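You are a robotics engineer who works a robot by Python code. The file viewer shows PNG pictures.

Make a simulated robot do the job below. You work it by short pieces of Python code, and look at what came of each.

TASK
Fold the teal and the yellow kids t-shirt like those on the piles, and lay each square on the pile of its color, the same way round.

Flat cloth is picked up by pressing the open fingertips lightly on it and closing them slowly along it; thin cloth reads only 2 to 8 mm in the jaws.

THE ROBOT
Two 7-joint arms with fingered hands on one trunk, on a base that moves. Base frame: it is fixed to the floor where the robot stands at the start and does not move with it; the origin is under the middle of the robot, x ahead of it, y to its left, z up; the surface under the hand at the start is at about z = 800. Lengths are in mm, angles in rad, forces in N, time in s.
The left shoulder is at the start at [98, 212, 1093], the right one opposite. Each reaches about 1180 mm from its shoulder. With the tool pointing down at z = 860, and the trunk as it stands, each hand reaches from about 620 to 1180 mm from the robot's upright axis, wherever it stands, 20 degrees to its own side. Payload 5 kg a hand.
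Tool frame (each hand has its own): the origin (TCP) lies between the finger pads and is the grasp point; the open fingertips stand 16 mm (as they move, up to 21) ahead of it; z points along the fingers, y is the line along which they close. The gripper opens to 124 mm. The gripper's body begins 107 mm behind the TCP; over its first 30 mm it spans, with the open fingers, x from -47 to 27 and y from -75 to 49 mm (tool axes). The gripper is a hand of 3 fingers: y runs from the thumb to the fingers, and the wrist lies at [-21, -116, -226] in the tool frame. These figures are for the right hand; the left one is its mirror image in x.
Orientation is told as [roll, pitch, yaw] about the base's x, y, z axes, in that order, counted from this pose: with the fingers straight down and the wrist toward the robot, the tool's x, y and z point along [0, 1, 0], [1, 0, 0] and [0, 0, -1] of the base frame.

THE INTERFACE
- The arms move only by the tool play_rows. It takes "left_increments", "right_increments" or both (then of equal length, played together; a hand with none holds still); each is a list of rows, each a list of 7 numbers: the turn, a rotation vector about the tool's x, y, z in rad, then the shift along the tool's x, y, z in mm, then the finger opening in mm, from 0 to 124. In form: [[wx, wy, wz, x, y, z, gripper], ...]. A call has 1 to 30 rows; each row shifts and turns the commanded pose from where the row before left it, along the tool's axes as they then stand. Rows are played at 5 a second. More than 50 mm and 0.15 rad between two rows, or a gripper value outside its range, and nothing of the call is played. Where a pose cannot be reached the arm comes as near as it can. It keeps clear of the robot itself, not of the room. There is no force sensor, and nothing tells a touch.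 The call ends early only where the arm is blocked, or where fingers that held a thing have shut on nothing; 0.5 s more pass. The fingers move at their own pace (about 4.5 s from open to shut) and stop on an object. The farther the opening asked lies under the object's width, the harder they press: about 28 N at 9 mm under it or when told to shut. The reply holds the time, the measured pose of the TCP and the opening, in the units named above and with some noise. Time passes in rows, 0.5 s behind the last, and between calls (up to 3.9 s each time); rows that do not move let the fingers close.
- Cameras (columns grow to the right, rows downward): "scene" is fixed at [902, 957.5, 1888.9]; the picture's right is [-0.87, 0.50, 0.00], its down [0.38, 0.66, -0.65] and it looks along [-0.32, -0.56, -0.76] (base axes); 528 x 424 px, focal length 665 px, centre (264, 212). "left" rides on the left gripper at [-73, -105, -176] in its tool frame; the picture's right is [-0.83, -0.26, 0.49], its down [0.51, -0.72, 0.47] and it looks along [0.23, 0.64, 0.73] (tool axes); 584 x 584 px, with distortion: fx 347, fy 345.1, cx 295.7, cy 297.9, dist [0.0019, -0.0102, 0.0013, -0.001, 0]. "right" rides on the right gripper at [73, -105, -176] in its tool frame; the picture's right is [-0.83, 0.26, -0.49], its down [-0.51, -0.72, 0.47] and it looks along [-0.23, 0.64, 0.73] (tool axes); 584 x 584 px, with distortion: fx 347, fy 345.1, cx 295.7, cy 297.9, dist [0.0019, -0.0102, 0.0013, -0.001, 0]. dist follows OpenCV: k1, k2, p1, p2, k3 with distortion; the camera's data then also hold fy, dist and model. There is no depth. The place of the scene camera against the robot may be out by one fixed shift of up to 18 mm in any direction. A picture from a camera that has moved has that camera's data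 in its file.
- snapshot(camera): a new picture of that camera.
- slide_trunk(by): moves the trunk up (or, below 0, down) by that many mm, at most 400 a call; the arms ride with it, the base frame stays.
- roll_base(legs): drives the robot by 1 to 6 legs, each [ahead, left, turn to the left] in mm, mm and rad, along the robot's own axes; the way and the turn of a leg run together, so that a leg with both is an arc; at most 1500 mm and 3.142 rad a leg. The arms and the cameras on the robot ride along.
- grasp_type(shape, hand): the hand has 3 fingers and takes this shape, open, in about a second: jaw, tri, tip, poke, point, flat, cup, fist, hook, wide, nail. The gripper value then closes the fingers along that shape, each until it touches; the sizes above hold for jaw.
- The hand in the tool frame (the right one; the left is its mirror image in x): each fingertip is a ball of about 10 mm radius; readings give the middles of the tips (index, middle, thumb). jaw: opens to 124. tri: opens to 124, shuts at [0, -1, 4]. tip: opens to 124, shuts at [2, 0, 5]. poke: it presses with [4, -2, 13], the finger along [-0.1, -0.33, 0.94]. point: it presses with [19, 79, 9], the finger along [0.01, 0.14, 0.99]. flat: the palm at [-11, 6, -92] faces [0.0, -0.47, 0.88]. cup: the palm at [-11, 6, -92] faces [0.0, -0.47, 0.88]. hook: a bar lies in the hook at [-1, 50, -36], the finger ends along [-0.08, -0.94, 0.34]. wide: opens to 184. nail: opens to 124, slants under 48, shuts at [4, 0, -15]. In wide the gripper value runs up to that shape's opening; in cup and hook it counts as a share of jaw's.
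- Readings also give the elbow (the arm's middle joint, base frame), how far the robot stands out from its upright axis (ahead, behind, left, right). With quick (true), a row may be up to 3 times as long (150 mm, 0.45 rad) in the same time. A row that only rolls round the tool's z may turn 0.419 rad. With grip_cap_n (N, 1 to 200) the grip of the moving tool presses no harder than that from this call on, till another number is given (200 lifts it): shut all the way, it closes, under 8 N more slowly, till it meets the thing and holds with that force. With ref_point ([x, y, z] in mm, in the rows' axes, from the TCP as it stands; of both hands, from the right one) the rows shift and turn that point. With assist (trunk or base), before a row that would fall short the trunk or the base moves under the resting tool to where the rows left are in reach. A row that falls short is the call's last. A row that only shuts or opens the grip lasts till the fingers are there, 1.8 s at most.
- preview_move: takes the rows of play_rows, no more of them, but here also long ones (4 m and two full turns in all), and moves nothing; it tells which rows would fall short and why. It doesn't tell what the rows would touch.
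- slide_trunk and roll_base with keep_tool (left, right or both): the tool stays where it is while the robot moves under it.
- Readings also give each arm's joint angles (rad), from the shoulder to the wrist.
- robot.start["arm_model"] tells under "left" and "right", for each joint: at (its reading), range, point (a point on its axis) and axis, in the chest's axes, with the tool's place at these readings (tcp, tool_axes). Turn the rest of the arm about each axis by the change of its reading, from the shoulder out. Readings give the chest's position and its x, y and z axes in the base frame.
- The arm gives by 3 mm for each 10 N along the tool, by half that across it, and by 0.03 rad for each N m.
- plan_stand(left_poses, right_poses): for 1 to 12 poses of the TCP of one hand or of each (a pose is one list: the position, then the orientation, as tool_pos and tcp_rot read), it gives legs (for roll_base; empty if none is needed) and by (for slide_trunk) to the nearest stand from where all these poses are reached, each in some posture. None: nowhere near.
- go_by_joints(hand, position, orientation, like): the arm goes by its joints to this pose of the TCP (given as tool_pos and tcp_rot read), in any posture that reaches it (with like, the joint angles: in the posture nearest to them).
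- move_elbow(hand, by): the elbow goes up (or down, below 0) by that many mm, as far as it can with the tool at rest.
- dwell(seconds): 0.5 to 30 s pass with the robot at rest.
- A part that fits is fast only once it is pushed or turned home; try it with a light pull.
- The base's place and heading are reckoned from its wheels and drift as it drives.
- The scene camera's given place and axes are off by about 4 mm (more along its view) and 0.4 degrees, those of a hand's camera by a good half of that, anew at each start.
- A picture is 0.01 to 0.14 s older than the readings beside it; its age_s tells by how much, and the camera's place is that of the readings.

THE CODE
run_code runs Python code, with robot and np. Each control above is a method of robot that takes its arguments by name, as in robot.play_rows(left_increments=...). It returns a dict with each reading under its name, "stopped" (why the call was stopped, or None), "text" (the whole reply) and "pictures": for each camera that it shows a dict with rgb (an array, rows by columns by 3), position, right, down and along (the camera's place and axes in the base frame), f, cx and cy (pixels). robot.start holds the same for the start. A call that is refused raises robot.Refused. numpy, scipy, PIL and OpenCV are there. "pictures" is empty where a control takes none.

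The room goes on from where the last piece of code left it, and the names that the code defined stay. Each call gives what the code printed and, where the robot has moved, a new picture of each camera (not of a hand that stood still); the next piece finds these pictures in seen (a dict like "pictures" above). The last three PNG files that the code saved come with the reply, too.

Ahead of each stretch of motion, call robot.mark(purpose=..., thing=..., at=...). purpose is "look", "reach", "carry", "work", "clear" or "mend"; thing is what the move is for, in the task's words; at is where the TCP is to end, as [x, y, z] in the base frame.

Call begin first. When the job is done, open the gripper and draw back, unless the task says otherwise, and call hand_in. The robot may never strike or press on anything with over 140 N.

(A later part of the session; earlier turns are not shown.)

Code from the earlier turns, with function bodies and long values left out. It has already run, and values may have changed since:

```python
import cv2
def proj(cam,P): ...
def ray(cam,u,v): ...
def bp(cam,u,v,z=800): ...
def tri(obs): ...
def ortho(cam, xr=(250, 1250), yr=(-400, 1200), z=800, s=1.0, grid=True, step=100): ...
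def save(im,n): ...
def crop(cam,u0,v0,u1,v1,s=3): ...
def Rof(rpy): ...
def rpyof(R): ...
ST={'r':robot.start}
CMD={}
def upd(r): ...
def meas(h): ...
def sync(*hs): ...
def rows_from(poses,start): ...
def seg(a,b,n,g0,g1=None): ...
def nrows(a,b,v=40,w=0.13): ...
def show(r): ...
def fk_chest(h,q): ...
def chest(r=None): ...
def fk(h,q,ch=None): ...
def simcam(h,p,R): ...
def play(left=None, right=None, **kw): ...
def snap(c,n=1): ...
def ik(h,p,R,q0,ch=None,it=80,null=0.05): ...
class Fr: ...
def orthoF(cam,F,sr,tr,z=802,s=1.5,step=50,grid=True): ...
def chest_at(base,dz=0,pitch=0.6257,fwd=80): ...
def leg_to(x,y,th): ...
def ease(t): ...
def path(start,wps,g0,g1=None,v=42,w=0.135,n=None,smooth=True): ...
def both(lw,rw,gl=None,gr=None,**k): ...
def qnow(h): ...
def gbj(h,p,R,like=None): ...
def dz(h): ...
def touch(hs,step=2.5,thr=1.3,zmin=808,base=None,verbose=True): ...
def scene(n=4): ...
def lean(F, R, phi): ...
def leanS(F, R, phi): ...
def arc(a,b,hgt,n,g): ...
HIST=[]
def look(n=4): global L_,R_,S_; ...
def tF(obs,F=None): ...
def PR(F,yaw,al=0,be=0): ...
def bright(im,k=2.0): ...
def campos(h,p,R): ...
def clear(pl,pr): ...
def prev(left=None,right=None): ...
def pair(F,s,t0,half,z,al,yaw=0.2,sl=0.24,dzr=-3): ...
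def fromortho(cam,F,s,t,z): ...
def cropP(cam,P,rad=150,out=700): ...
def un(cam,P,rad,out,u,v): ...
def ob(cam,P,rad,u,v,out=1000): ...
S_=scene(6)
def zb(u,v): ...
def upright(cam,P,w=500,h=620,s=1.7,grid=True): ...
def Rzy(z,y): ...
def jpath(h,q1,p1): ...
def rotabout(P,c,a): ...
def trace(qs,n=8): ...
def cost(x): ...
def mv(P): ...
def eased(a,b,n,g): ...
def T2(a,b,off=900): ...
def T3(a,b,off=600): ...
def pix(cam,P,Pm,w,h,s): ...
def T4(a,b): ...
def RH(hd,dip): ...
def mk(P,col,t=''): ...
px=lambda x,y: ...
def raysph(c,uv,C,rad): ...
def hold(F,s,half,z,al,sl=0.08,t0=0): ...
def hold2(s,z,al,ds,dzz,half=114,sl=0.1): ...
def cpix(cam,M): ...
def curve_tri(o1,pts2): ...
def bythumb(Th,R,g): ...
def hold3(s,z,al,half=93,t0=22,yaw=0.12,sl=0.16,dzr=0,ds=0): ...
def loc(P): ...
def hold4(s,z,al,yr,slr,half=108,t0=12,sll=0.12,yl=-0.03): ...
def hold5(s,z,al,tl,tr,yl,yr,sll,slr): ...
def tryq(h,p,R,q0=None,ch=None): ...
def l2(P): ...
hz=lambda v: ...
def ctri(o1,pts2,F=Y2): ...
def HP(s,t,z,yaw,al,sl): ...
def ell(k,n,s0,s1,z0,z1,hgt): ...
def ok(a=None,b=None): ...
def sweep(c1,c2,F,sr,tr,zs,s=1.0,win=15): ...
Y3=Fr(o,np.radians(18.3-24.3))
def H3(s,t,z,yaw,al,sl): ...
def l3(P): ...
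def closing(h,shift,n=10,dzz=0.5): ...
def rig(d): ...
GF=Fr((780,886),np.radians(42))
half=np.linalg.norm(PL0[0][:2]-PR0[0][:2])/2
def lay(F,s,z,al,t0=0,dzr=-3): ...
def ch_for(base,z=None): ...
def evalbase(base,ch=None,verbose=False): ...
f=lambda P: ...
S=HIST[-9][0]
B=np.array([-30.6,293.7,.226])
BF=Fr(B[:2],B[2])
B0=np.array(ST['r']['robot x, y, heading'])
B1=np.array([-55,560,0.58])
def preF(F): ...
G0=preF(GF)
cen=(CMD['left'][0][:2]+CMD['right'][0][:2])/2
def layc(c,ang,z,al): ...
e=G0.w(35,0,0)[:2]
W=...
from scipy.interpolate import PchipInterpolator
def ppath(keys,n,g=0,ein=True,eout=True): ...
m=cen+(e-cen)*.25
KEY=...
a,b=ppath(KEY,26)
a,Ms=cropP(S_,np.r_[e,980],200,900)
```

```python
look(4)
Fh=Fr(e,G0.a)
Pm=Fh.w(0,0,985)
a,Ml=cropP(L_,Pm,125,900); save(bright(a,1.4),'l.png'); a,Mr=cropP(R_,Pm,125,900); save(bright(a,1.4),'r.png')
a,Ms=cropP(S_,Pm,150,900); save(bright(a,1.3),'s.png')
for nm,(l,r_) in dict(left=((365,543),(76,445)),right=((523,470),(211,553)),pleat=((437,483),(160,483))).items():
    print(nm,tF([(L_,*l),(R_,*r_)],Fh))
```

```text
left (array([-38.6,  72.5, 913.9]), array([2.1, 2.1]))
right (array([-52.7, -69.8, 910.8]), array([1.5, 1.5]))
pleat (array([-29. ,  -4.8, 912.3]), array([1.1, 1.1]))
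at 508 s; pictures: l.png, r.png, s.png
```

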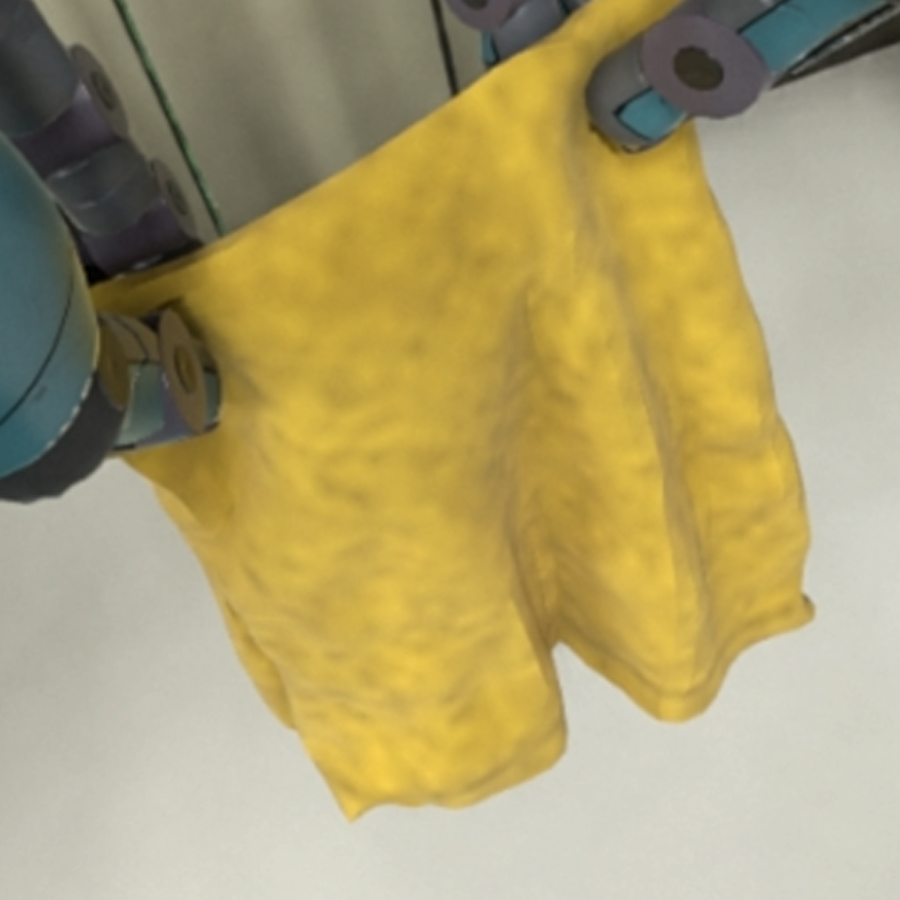

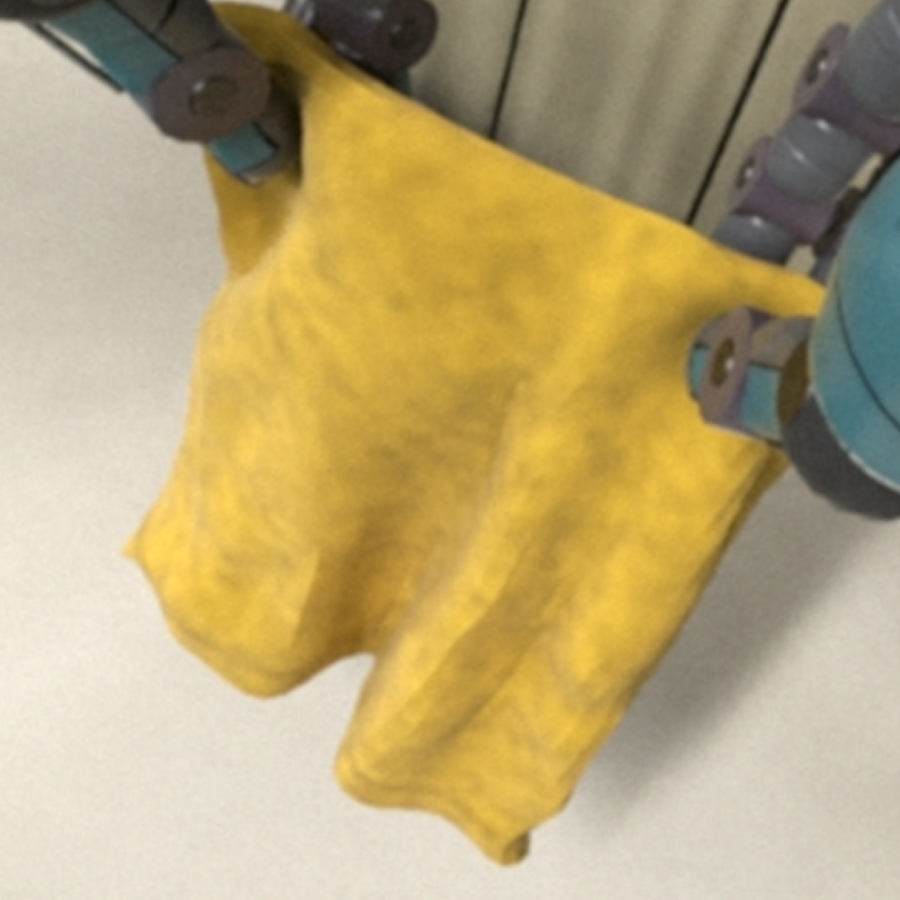

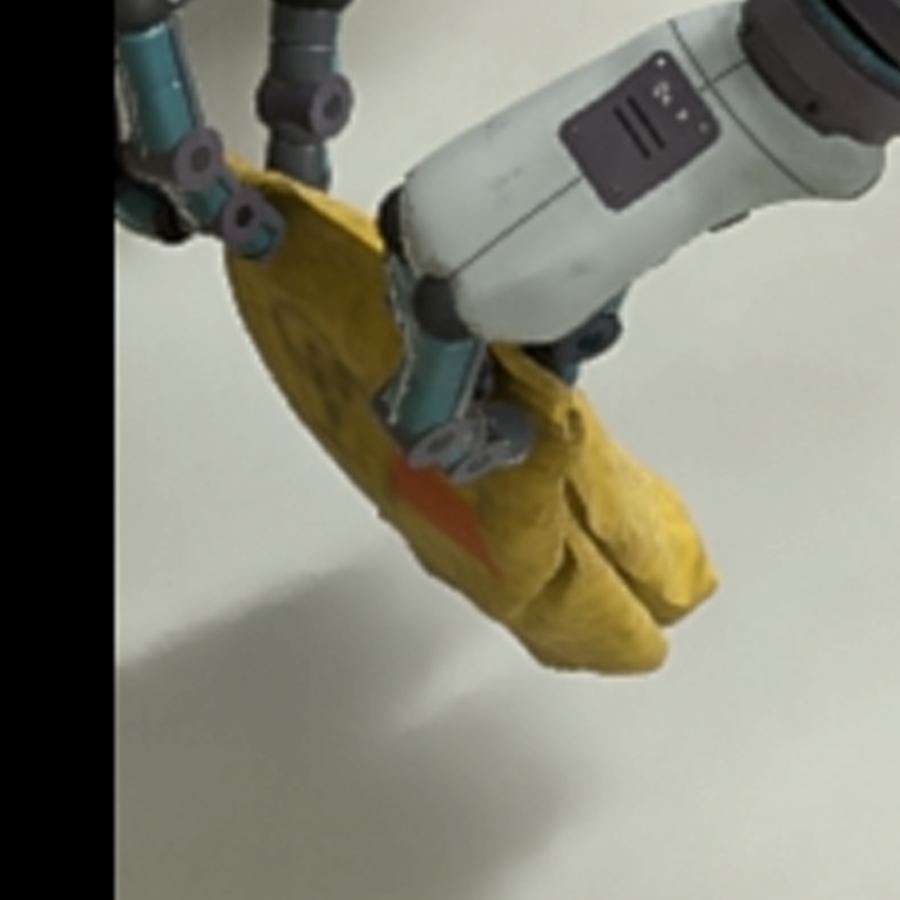

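```python
save(np.hstack([cv2.resize(bright(L_['rgb'],1.5),None,fx=1.6,fy=1.6,interpolation=cv2.INTER_CUBIC),cv2.resize(bright(R_['rgb'],1.5),None,fx=1.6,fy=1.6,interpolation=cv2.INTER_CUBIC)]),'o.png')
nW=np.array([0.984,0.177]); pW=np.array([1082,778.])
def wall(P): return round(float((pW-np.asarray(P)[:2])@nW),1)
P,er=tri([(L_,355.5,75),(R_,484,193)]); print(P,er,wall(P))
# plane sweep for the wall offset
def wallview(c,d,s=1.0):
    tv=np.array([-nW[1],nW[0]]); A,Z=np.meshgrid(np.arange(-150,-750,-1/s),np.arange(1250,780,-1/s))
    W=pW+d*nW+A[...,None]*tv; uv=proj(c,np.concatenate([W,Z[...,None]],-1)).astype(np.float32)
    return cv2.remap(np.ascontiguousarray(c['rgb']),uv[...,0],uv[...,1],cv2.INTER_CUBIC)
save(np.hstack([bright(wallview(c,0,1.3),1.4) for c in (L_,R_)]),'w.png')
```

```text
[1167.04338317  276.80109777 1182.39941434] [2.2140587585142923, 2.2140587585140925] 5.0
at 508 s; pictures: o.png, w.png
```

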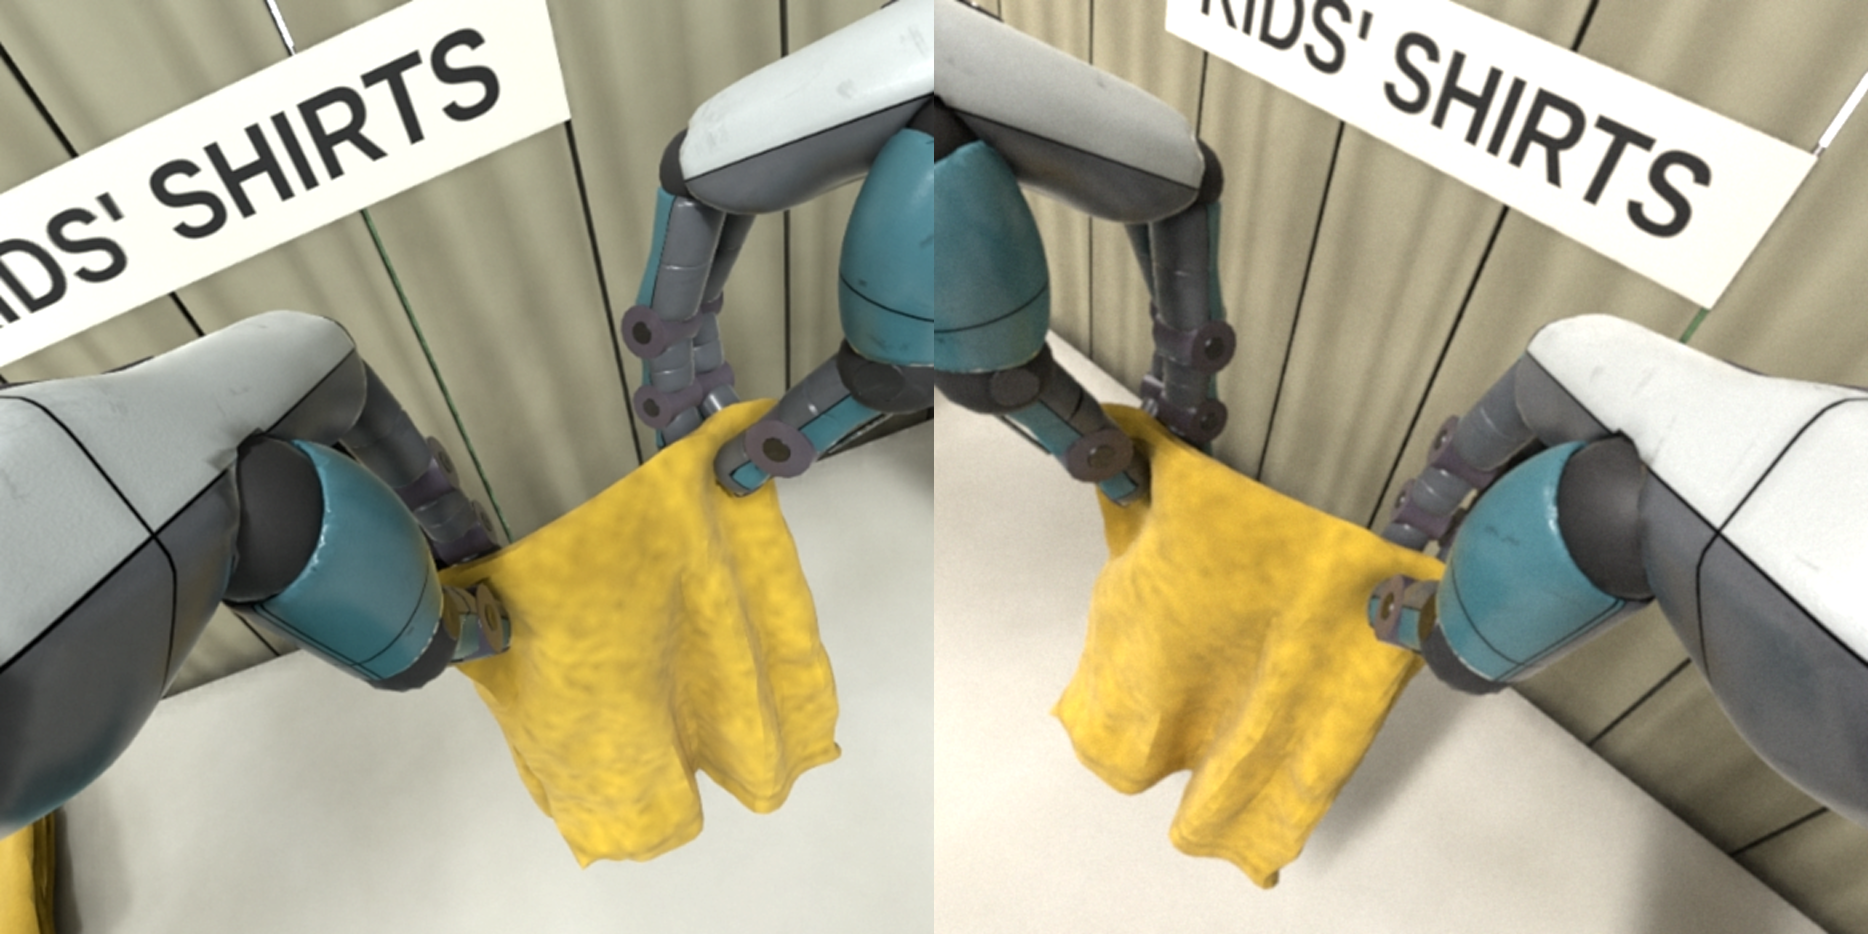

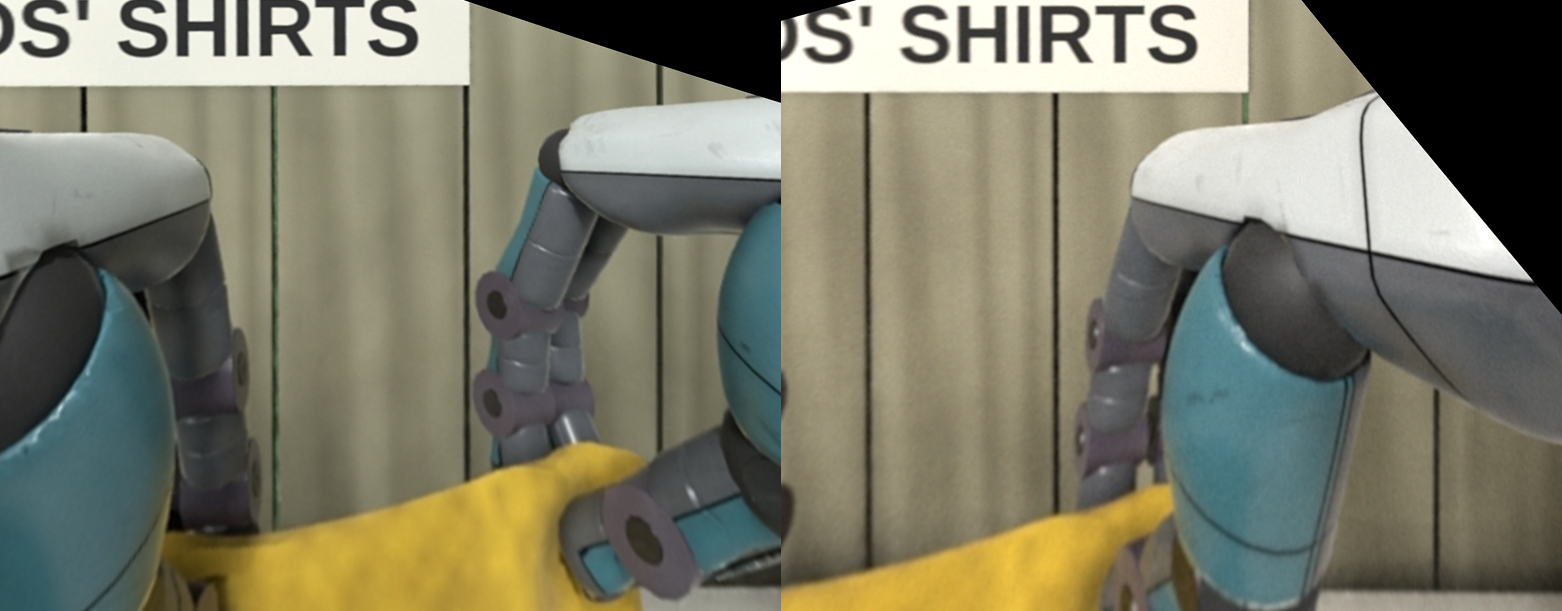

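```python
leg=leg_to(*B1); print(leg)
robot.mark(purpose='carry',thing='yellow kids t-shirt',at=[float(x) for x in lay(GF,35,1088,-.2)[0][0]])
r=upd(robot.roll_base(legs=[leg])); show(r); sync(); print(r['left_fingertips'],r['right_fingertips'])
look(4)
print(GF.l(CMD['left'][0]),GF.l(CMD['right'][0]))
save(np.hstack([cv2.resize(bright(L_['rgb'],1.4),None,fx=1.6,fy=1.6,interpolation=cv2.INTER_CUBIC),cv2.resize(bright(R_['rgb'],1.4),None,fx=1.6,fy=1.6,interpolation=cv2.INTER_CUBIC)]),'o.png')
save(np.hstack([bright(orthoF(c,GF,(-80,330),(-180,180),838,2.0),1.3) for c in (L_,R_)]),'w.png')
```

```text
[82.3294119574377, 255.90887404993677, 0.354]
t 511.0 stopped None base [-52.6, 560.3, 0.585] chest [-3.6, 595.3, 1226.9]
left [766.1, 957.3, 1088.0] [-0.244, -0.246, 0.569] gap 0.0 q [2.054, 0.358, -1.438, 1.541, 0.784, -1.154, 1.337] el [204.2, 1147.0, 1213.0]
right [845.1, 869.8, 1084.4] [0.239, -0.242, 0.899] gap 10.7 q [1.56, 0.7, -0.604, 1.489, 1.148, -1.185, 0.201] el [577.0, 374.1, 1056.0]
[[-7.8, 8.1, 6.9], [15.5, 8.5, 5.4], [2.7, -13.4, 3.7]] [[9.3, 15.9, 4.9], [-14.0, 12.0, 2.8], [5.1, -8.9, 1.8]]
[37.37929916 62.28714148] [ 37.53881232 -55.59934865]
at 512 s; pictures: scene, right, left, o.png, w.png
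```

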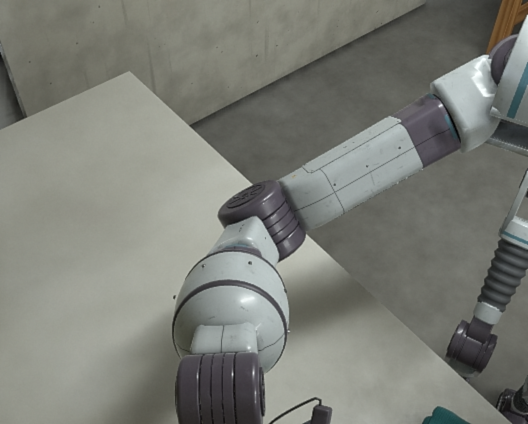

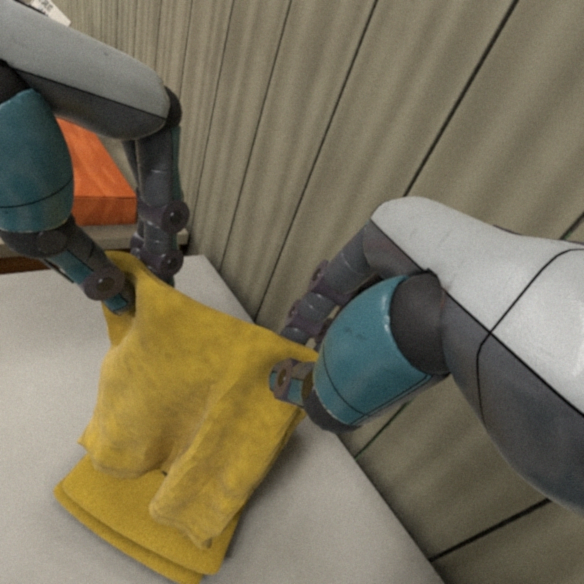

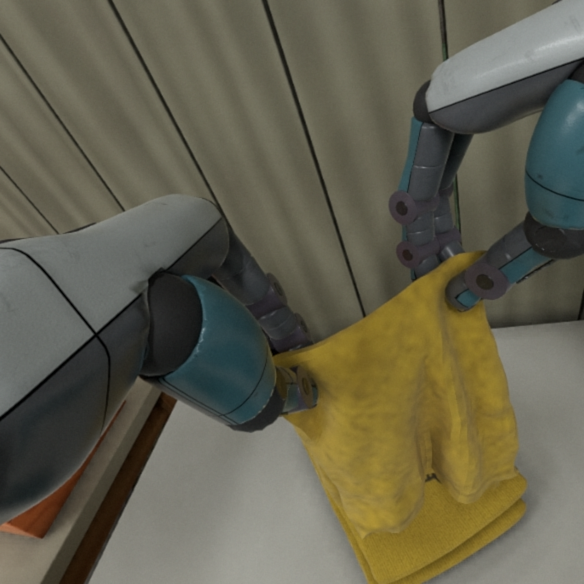

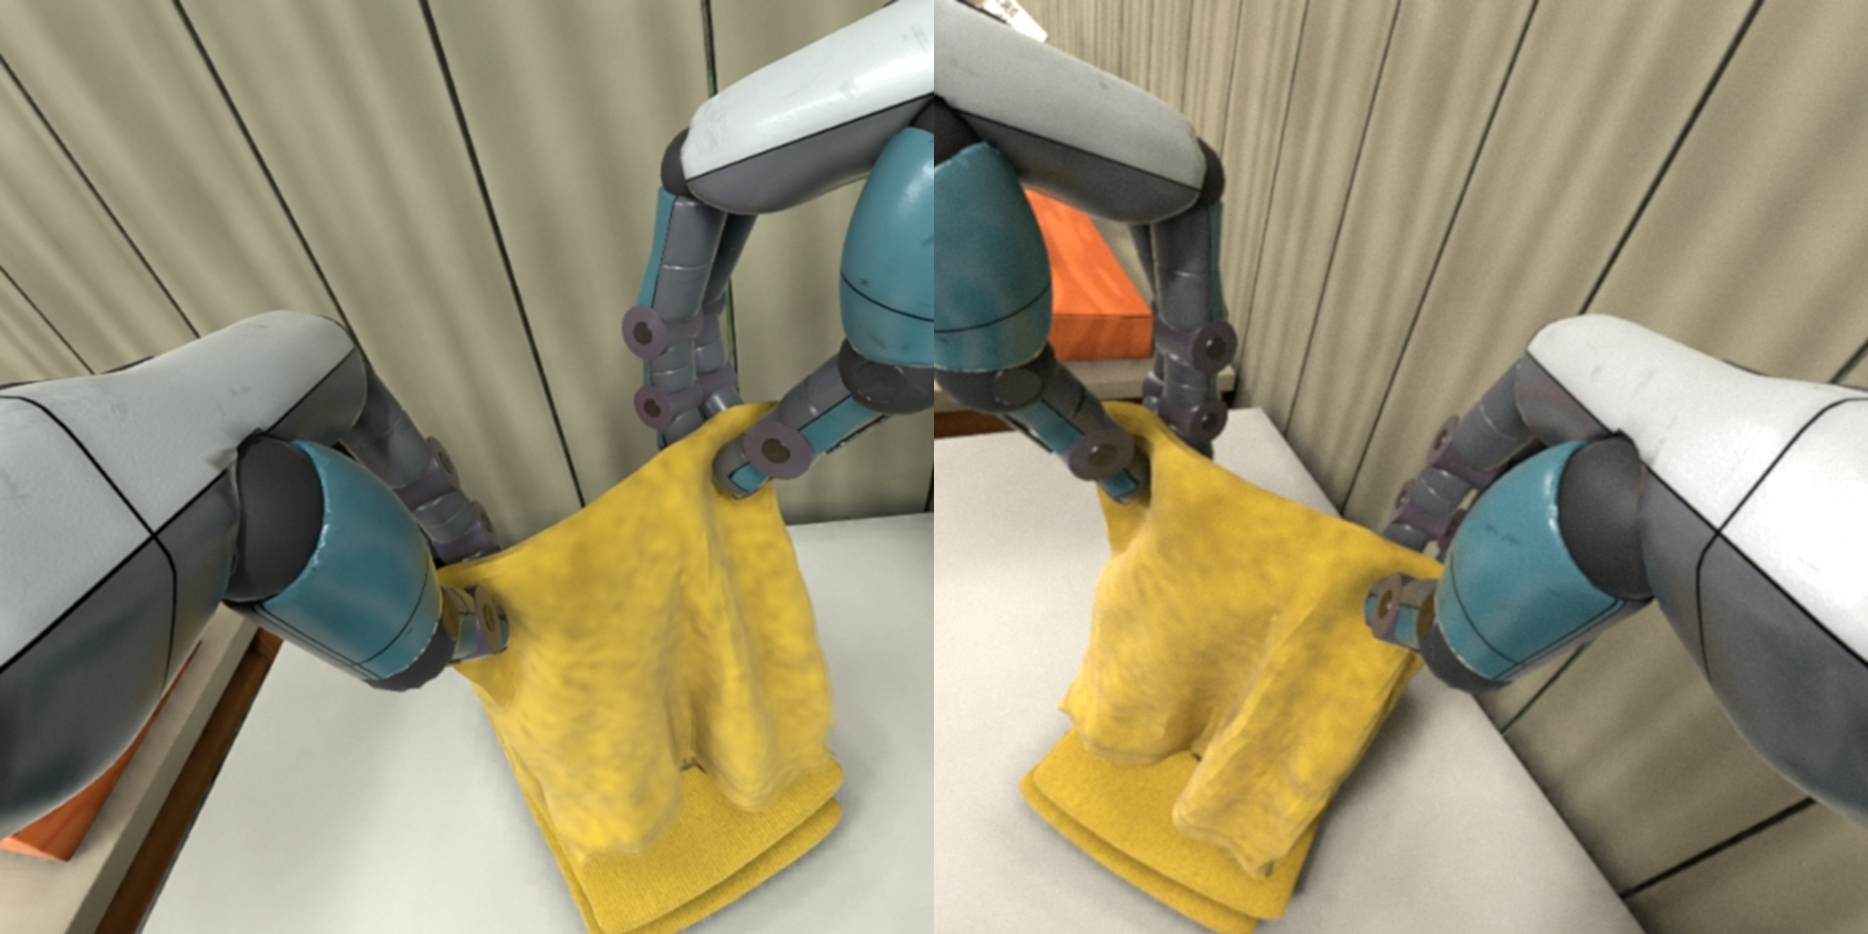

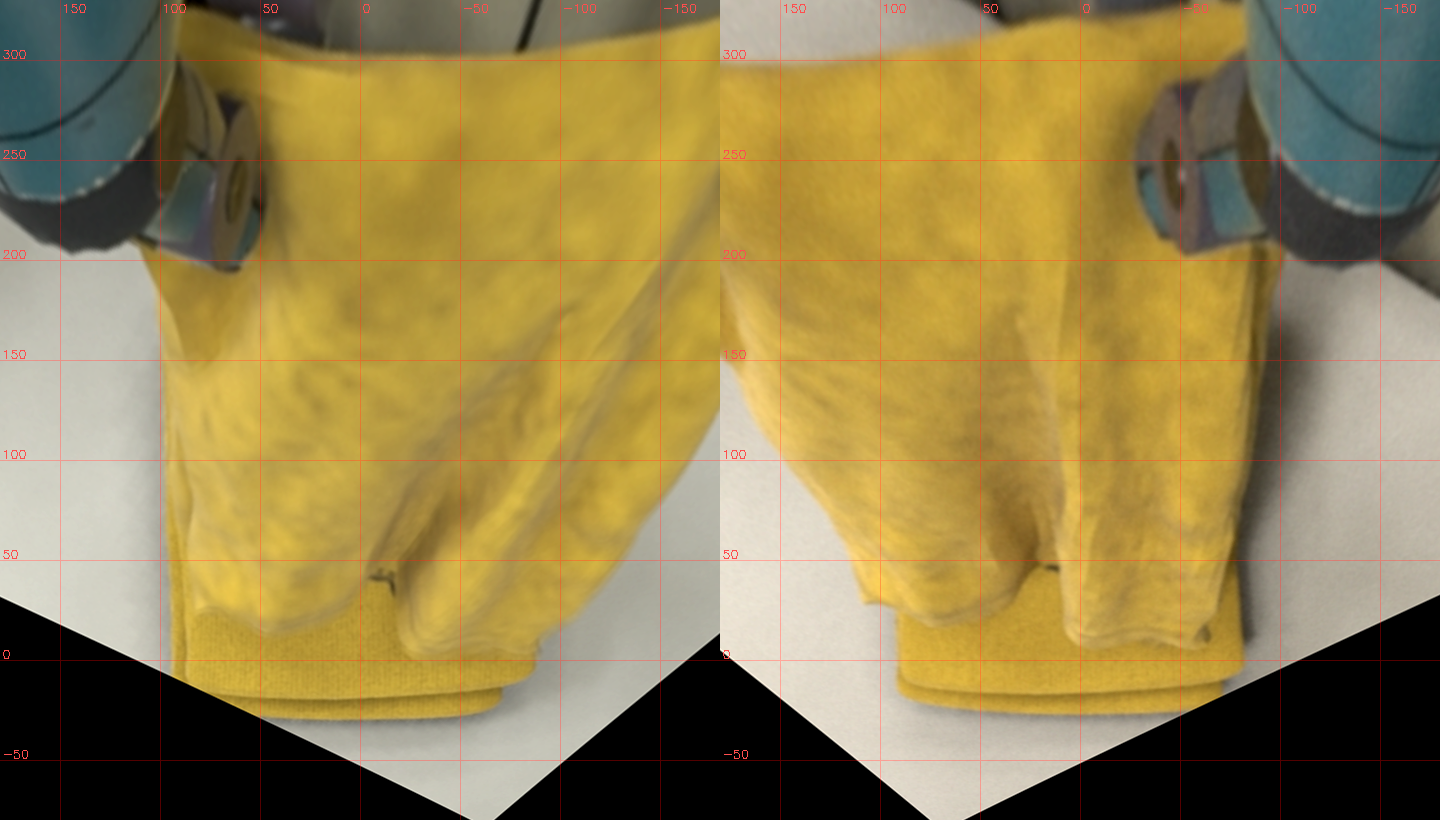

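```python
look(6)
G2=Fr(GF.w(-12,2.5,0)[:2],np.radians(43.3))
for c,pts in ((R_,[(355,457),(440,582),(205,256),(250,322)]),(L_,[(494,328),(583,321)])):
    for p in pts: P=bp(c,*p,801); print(P.round(),wall(P),G2.l(P).round())
# hand hull (right hand, shut), rough
HULL=np.array([[x,y,z] for x in(-37,31) for y,z in((22,12),(36,-10),(52,-45),(52,-75),(40,-110),(10,-150))],float)
def wclear(P,h='right'):
    Hh=HULL*([1,1,1] if h=='right' else [-1,1,1]); return min(wall(P[0]+P[1]@v) for v in Hh)
for al in (-.2,-.4,-.55,-.7):
    print(al,[(s,wclear(lay(G2,s,1020,al)[1]),wclear(lay(G2,s,1020,al)[0],'left')) for s in (220,235,250)])
save(np.hstack([bright(orthoF(c,G2,(-60,200),(-150,150),830,2.5),1.3) for c in (L_,R_)]),'w.png')
```

```text
[1067.  880.  801.] -3.0 [ 217. -203.]
[1087.  714.  801.] 6.9 [ 117. -338.]
[ 978. 1367.  801.] -2.2 [486. 211.]
[1007. 1163.  801.] 5.6 [367.  43.]
[1074.  839.  801.] -3.0 [ 194. -239.]
[1091.  729.  801.] -0.2 [ 131. -331.]
-0.2 [(220, 10.5, 95.1), (235, -2.1, 82.6), (250, -14.6, 70.0)]
-0.4 [(220, 17.7, 103.0), (235, 5.2, 90.4), (250, -7.4, 77.9)]
-0.55 [(220, 23.9, 104.1), (235, 11.4, 91.5), (250, -1.2, 79.0)]
-0.7 [(220, 28.2, 105.0), (235, 15.7, 92.5), (250, 3.1, 79.9)]
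at 512 s; pictures: w.png
```

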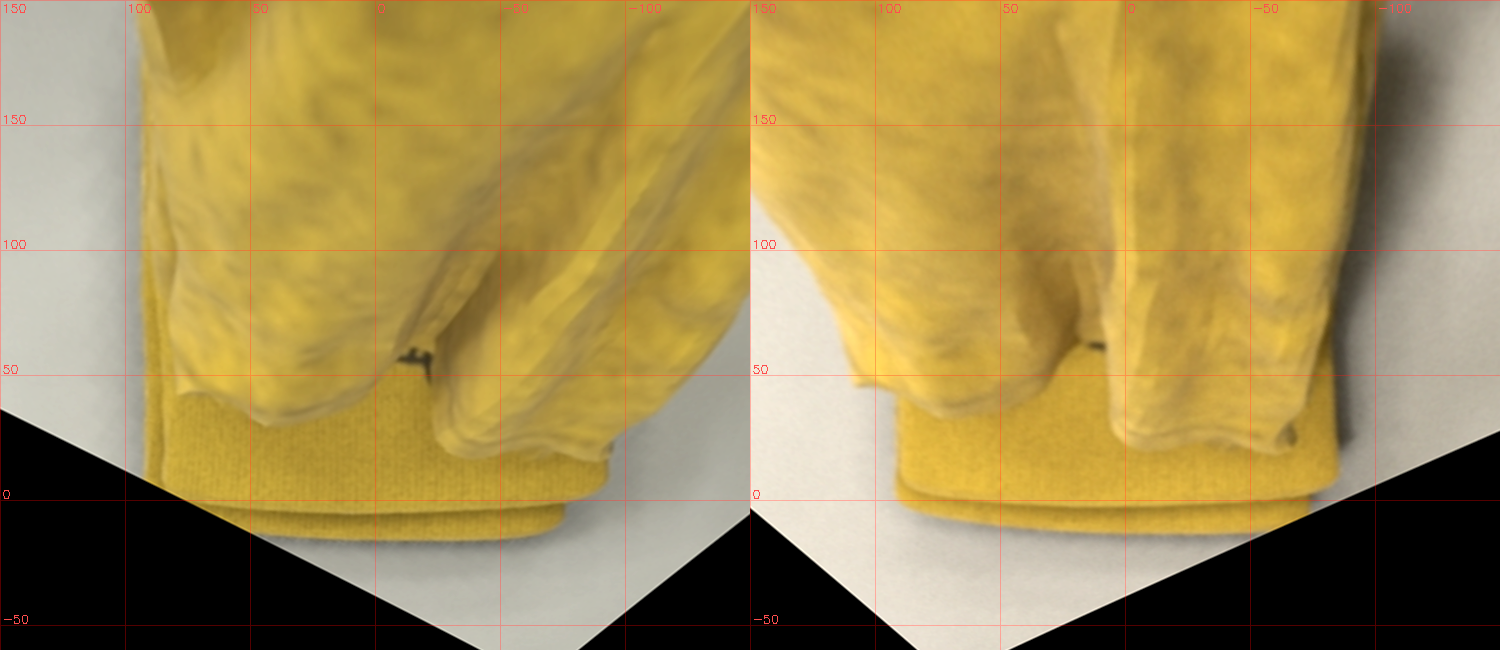

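```python
def gk(s,z,al,t=-1): return (*G2.w(s,t,0)[:2],G2.a,z,al)
cen=(CMD['left'][0][:2]+CMD['right'][0][:2])/2
dv=CMD['left'][0][:2]-CMD['right'][0][:2]; ang0=np.arctan2(dv[1],dv[0])-np.pi/2; h0=np.linalg.norm(dv)/2
print(np.degrees(ang0),h0)
def ppath(keys,n,g=0,ein=True,eout=True,halves=None):
    K=np.array(keys,float); c=np.r_[0,np.cumsum(np.linalg.norm(np.diff(K[:,[0,1,3]],axis=0),axis=1)+60*np.abs(np.diff(K[:,4])))]
    f=PchipInterpolator(c/c[-1],K); t=np.arange(1,n+1)/n
    if ein and eout: t=0.35*t+0.65*ease(t)
    elif eout: t=0.4*t+0.6*np.sin(t*np.pi/2)
    t=np.clip(t,0,1); hs=np.interp(t,[0,1],halves or [half,half])
    P=[pair(Fr(k[:2],k[2]),0,0,hh,k[3],k[4],yaw=.22,sl=.24,dzr=-3) for k,hh in zip(f(t),hs)]
    return [(*p[0],g) for p in P],[(*p[1],g) for p in P]
a,b=ppath([(*cen,ang0,1088,-.2),gk(135,1076,-.45),gk(218,1045,-.68)],18,halves=[h0,61])
print(clear(a,b),min(wclear(x) for x in b))
robot.mark(purpose='carry',thing='yellow kids t-shirt',at=[float(x) for x in lay(G2,14,866,-.55)[0][0]])
if ok(a,b):
    r=play(a,b); show(r); print(r['left_fingertips'],r['right_fingertips']); half=61
look(3)
save(np.hstack([cv2.resize(bright(L_['rgb'],1.4),None,fx=1.6,fy=1.6,interpolation=cv2.INTER_CUBIC),cv2.resize(bright(R_['rgb'],1.4),None,fx=1.6,fy=1.6,interpolation=cv2.INTER_CUBIC)]),'o.png')
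```

```text
42.0775273319751 58.943299025419336
47 28.0
t 516.4 stopped None base [-52.6, 560.4, 0.585] chest [-3.3, 594.7, 1226.7]
left [887.1, 1071.8, 1045.3] [-0.306, -0.709, 0.728] gap 0.0 q [1.906, 0.255, -1.482, 1.201, 0.07, -0.85, 1.658] el [236.1, 1110.0, 1140.8]
right [970.6, 983.5, 1042.3] [0.309, -0.708, 0.777] gap 10.7 q [1.503, 0.457, -0.515, 1.098, 1.161, -0.569, -0.187] el [556.8, 477.0, 1007.1]
[[-7.8, 8.1, 6.9], [14.9, 9.3, 5.6], [2.7, -13.4, 3.7]] [[9.3, 17.0, 5.2], [-14.0, 12.0, 2.8], [4.4, -8.3, 1.3]]
at 517 s; pictures: scene, right, left, o.png
```

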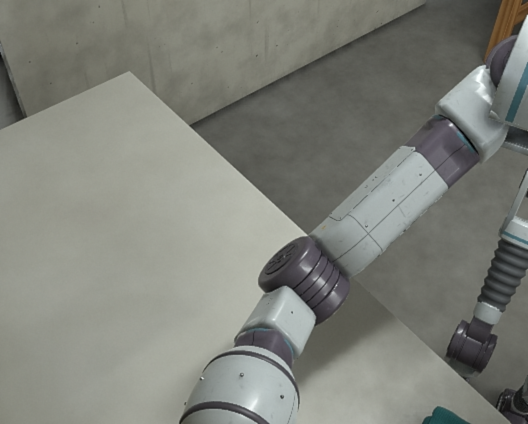

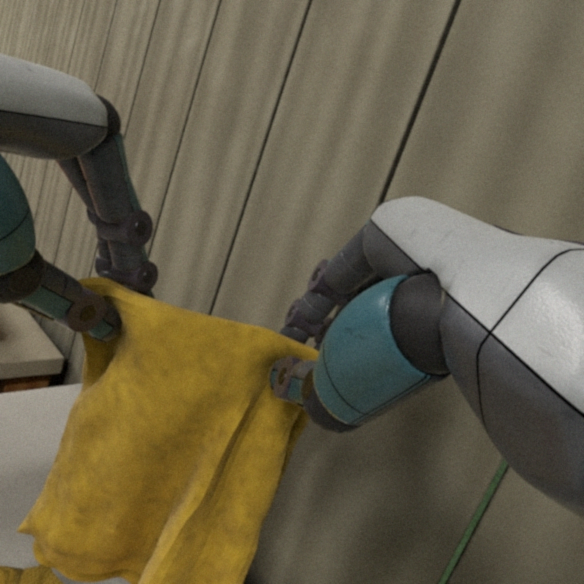

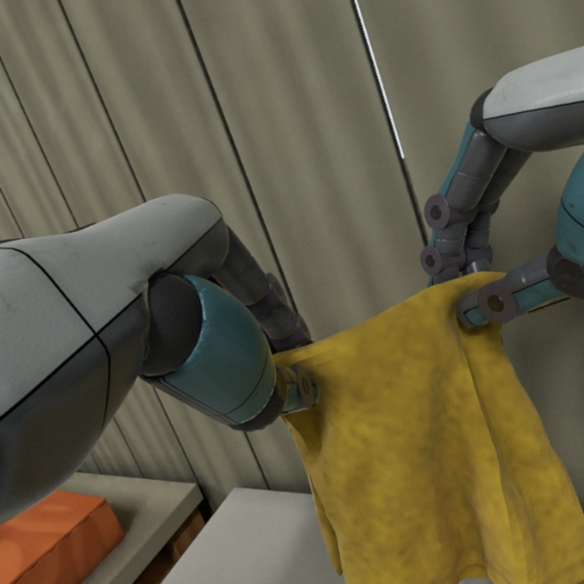

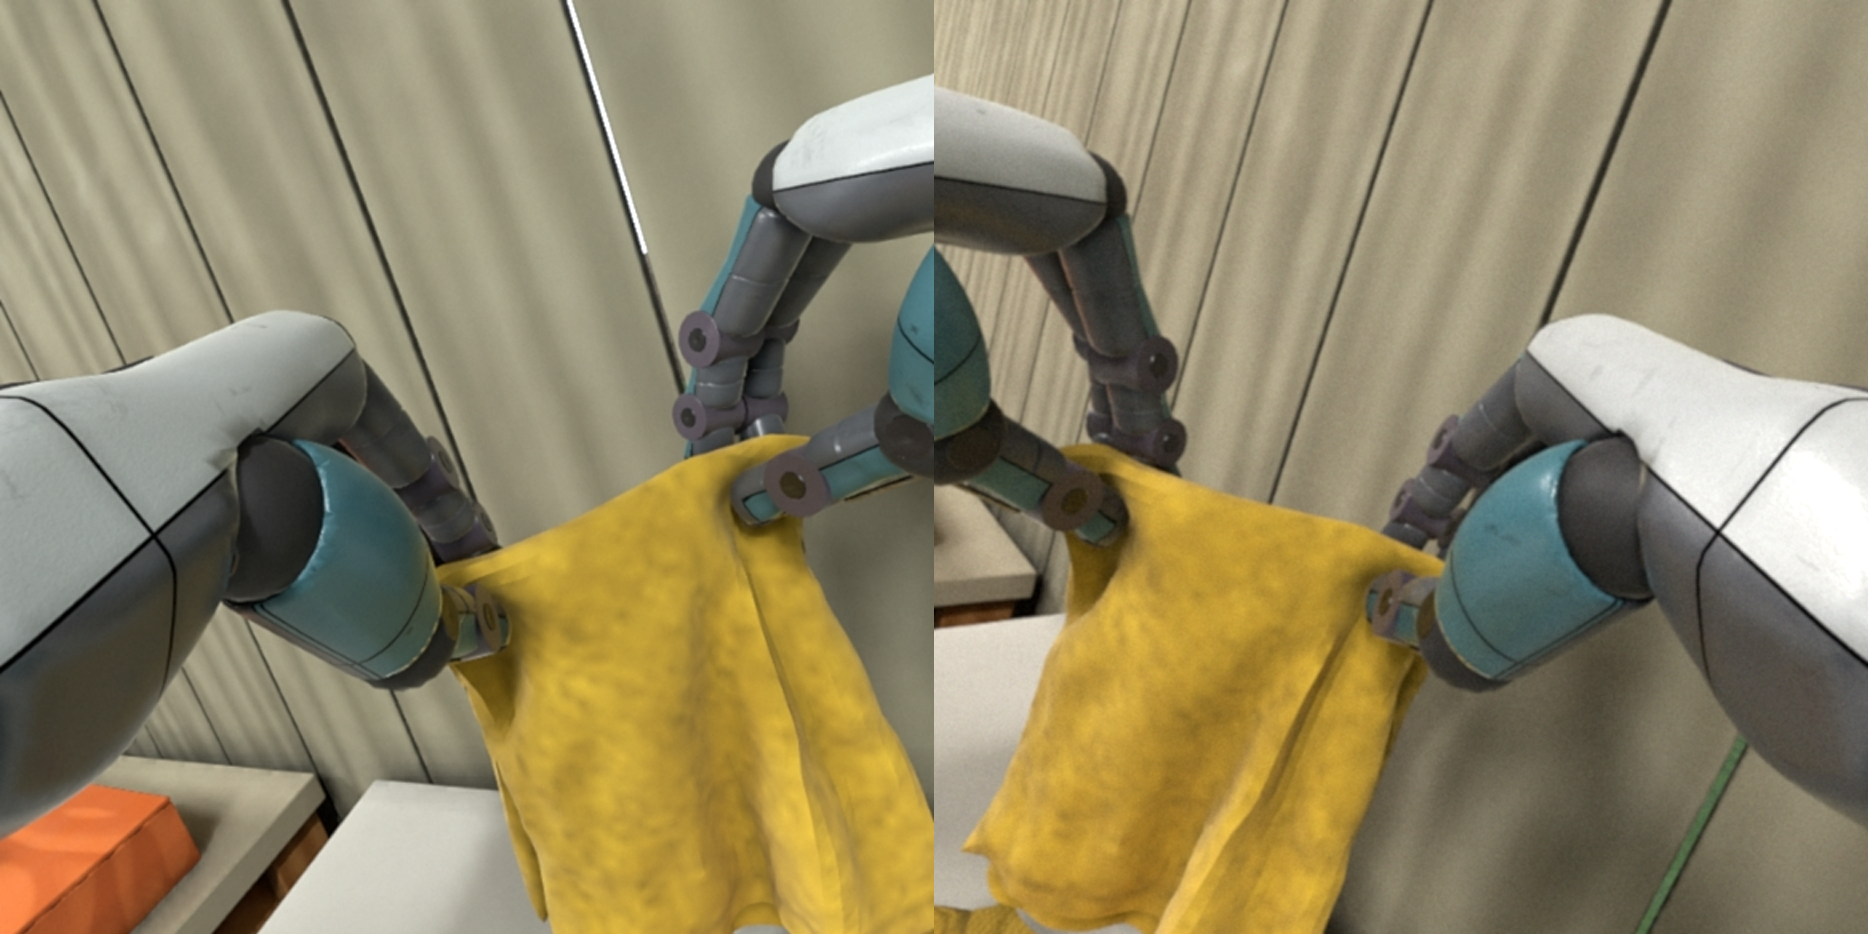

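```python
look(2)
print('hem',tF([(L_,472,580),(R_,120,578)],G2))
def vline(c,p1,p2):
    out=[]
    for p in (p1,p2):
        d=ray(c,*p); out.append(d[:2]/np.linalg.norm(d[:2]))
    return c['position'][:2],np.mean(out,0),np.degrees(np.arccos(np.clip(out[0]@out[1],-1,1)))
def cross2(A,B):
    t=np.linalg.solve(np.c_[A[1],-B[1]],B[0]-A[0]); return A[0]+t[0]*A[1]
LL=[vline(L_,(355.5,1),(402,158)),vline(L_,(179,1),(271,273)),vline(L_,(59,1),(144,200))]
RL=[vline(R_,(460,1),(383,200)),vline(R_,(310,1),(211,313)),vline(R_,(219,1),(160,285))]
for A,B in zip(LL,RL):
    P=cross2(A,B); print(P.round(),wall(P),round(A[2],2),round(B[2],2))
save(np.hstack([cv2.resize(bright(L_['rgb'],1.4)[384:,260:],None,fx=2.8,fy=2.8,interpolation=cv2.INTER_CUBIC),cv2.resize(bright(R_['rgb'],1.4)[384:,:324],None,fx=2.8,fy=2.8,interpolation=cv2.INTER_CUBIC)]),'o.png')
```

```text
hem (array([198.2,  -2.3, 873.6]), array([0.1, 0.1]))
[1053. 1030.] -15.8 0.03 0.06
[1040. 1202.] -33.6 1.41 0.22
[1047. 1412.] -77.4 0.2 2.98
at 517 s; pictures: o.png
```

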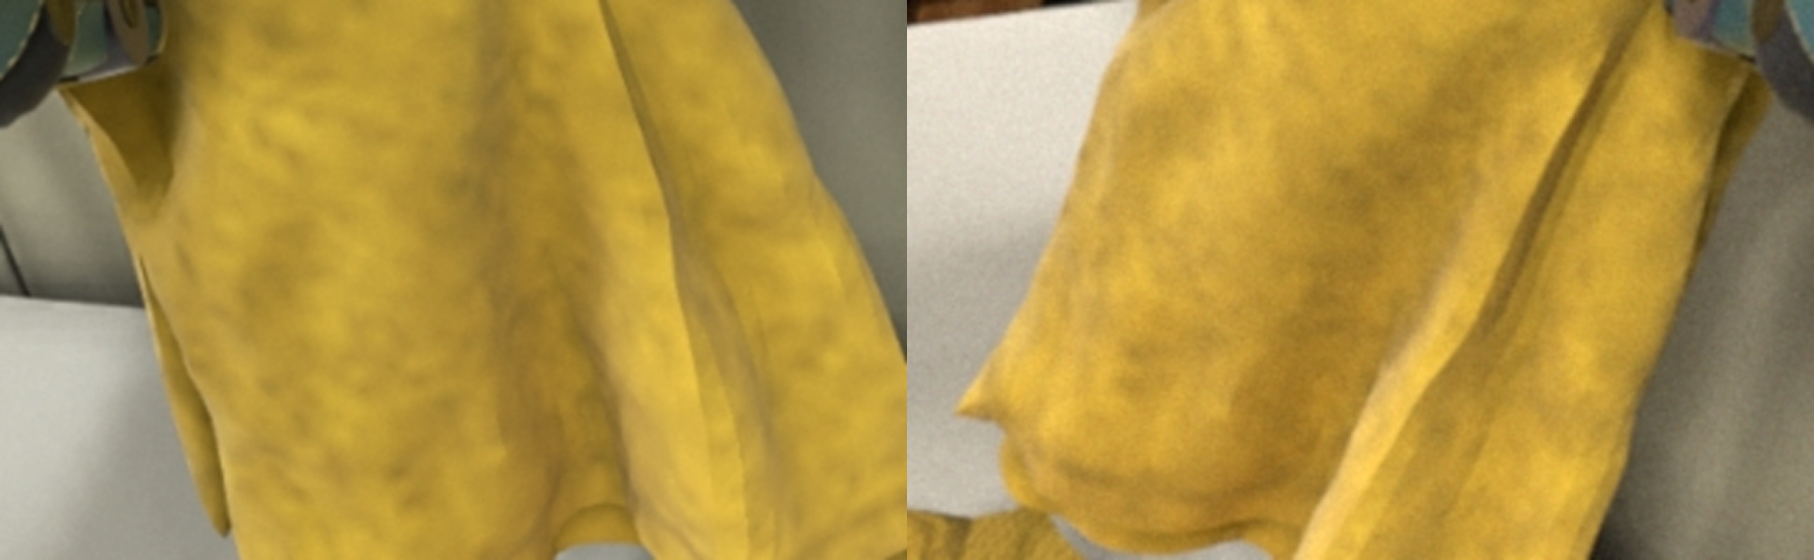

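```python
K1=[gk(218,1045,-.68),gk(235,1031,-.68),gk(234,1015,-.68),gk(215,1006,-.66),gk(180,998,-.63),gk(135,979,-.6),gk(93,950,-.58)]
K2=[gk(93,950,-.58),gk(58,915,-.58),gk(35,885,-.58),gk(23,865,-.58)]
a,b=ppath(K1,22)
a2,b2=ppath(K2,12)
print(clear(a,b),min(wclear(x) for x in b),prev(a+a2,b+b2))
if ok(a,b):
    r=play(a,b); show(r); print(r['left_fingertips'],r['right_fingertips'])
look(3)
save(np.hstack([cv2.resize(bright(L_['rgb'],1.4),None,fx=1.6,fy=1.6,interpolation=cv2.INTER_CUBIC),cv2.resize(bright(R_['rgb'],1.4),None,fx=1.6,fy=1.6,interpolation=cv2.INTER_CUBIC)]),'o.png')
for h in('left','right'): print(h,fk(h,qnow(h))[2].round())
```

```text
47 13.8 every row is in reach (every 2. row)
t 522.2 stopped None base [-52.6, 560.4, 0.585] chest [-3.5, 594.9, 1227.8]
left [797.3, 986.7, 949.8] [-0.285, -0.614, 0.695] gap 0.0 q [1.791, 0.344, -1.524, 1.527, 0.028, -1.063, 1.721] el [195.1, 1133.1, 1091.1]
right [880.4, 898.3, 946.8] [0.287, -0.618, 0.812] gap 10.7 q [1.216, 0.635, -0.489, 1.47, 1.044, -0.6, 0.03] el [513.1, 357.9, 939.9]
[[-7.8, 8.1, 6.9], [14.9, 9.3, 5.6], [2.7, -13.4, 3.7]] [[9.3, 17.0, 5.2], [-14.0, 12.0, 2.8], [4.4, -8.3, 1.3]]
left [[ -59.  711. 1218.]
 [-106.  781. 1218.]
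 [ -24.  893. 1181.]
 [ 195. 1133. 1091.]
 [ 330. 1082. 1073.]
 [ 578.  913. 1055.]
 [ 625.  936. 1040.]]
right [[  82.  498. 1218.]
 [ 128.  428. 1218.]
 [ 238.  399. 1131.]
 [ 513.  359.  940.]
 [ 619.  456.  960.]
 [ 792.  684. 1051.]
 [ 818.  730. 1036.]]
at 524 s; pictures: scene, right, left, o.png
```

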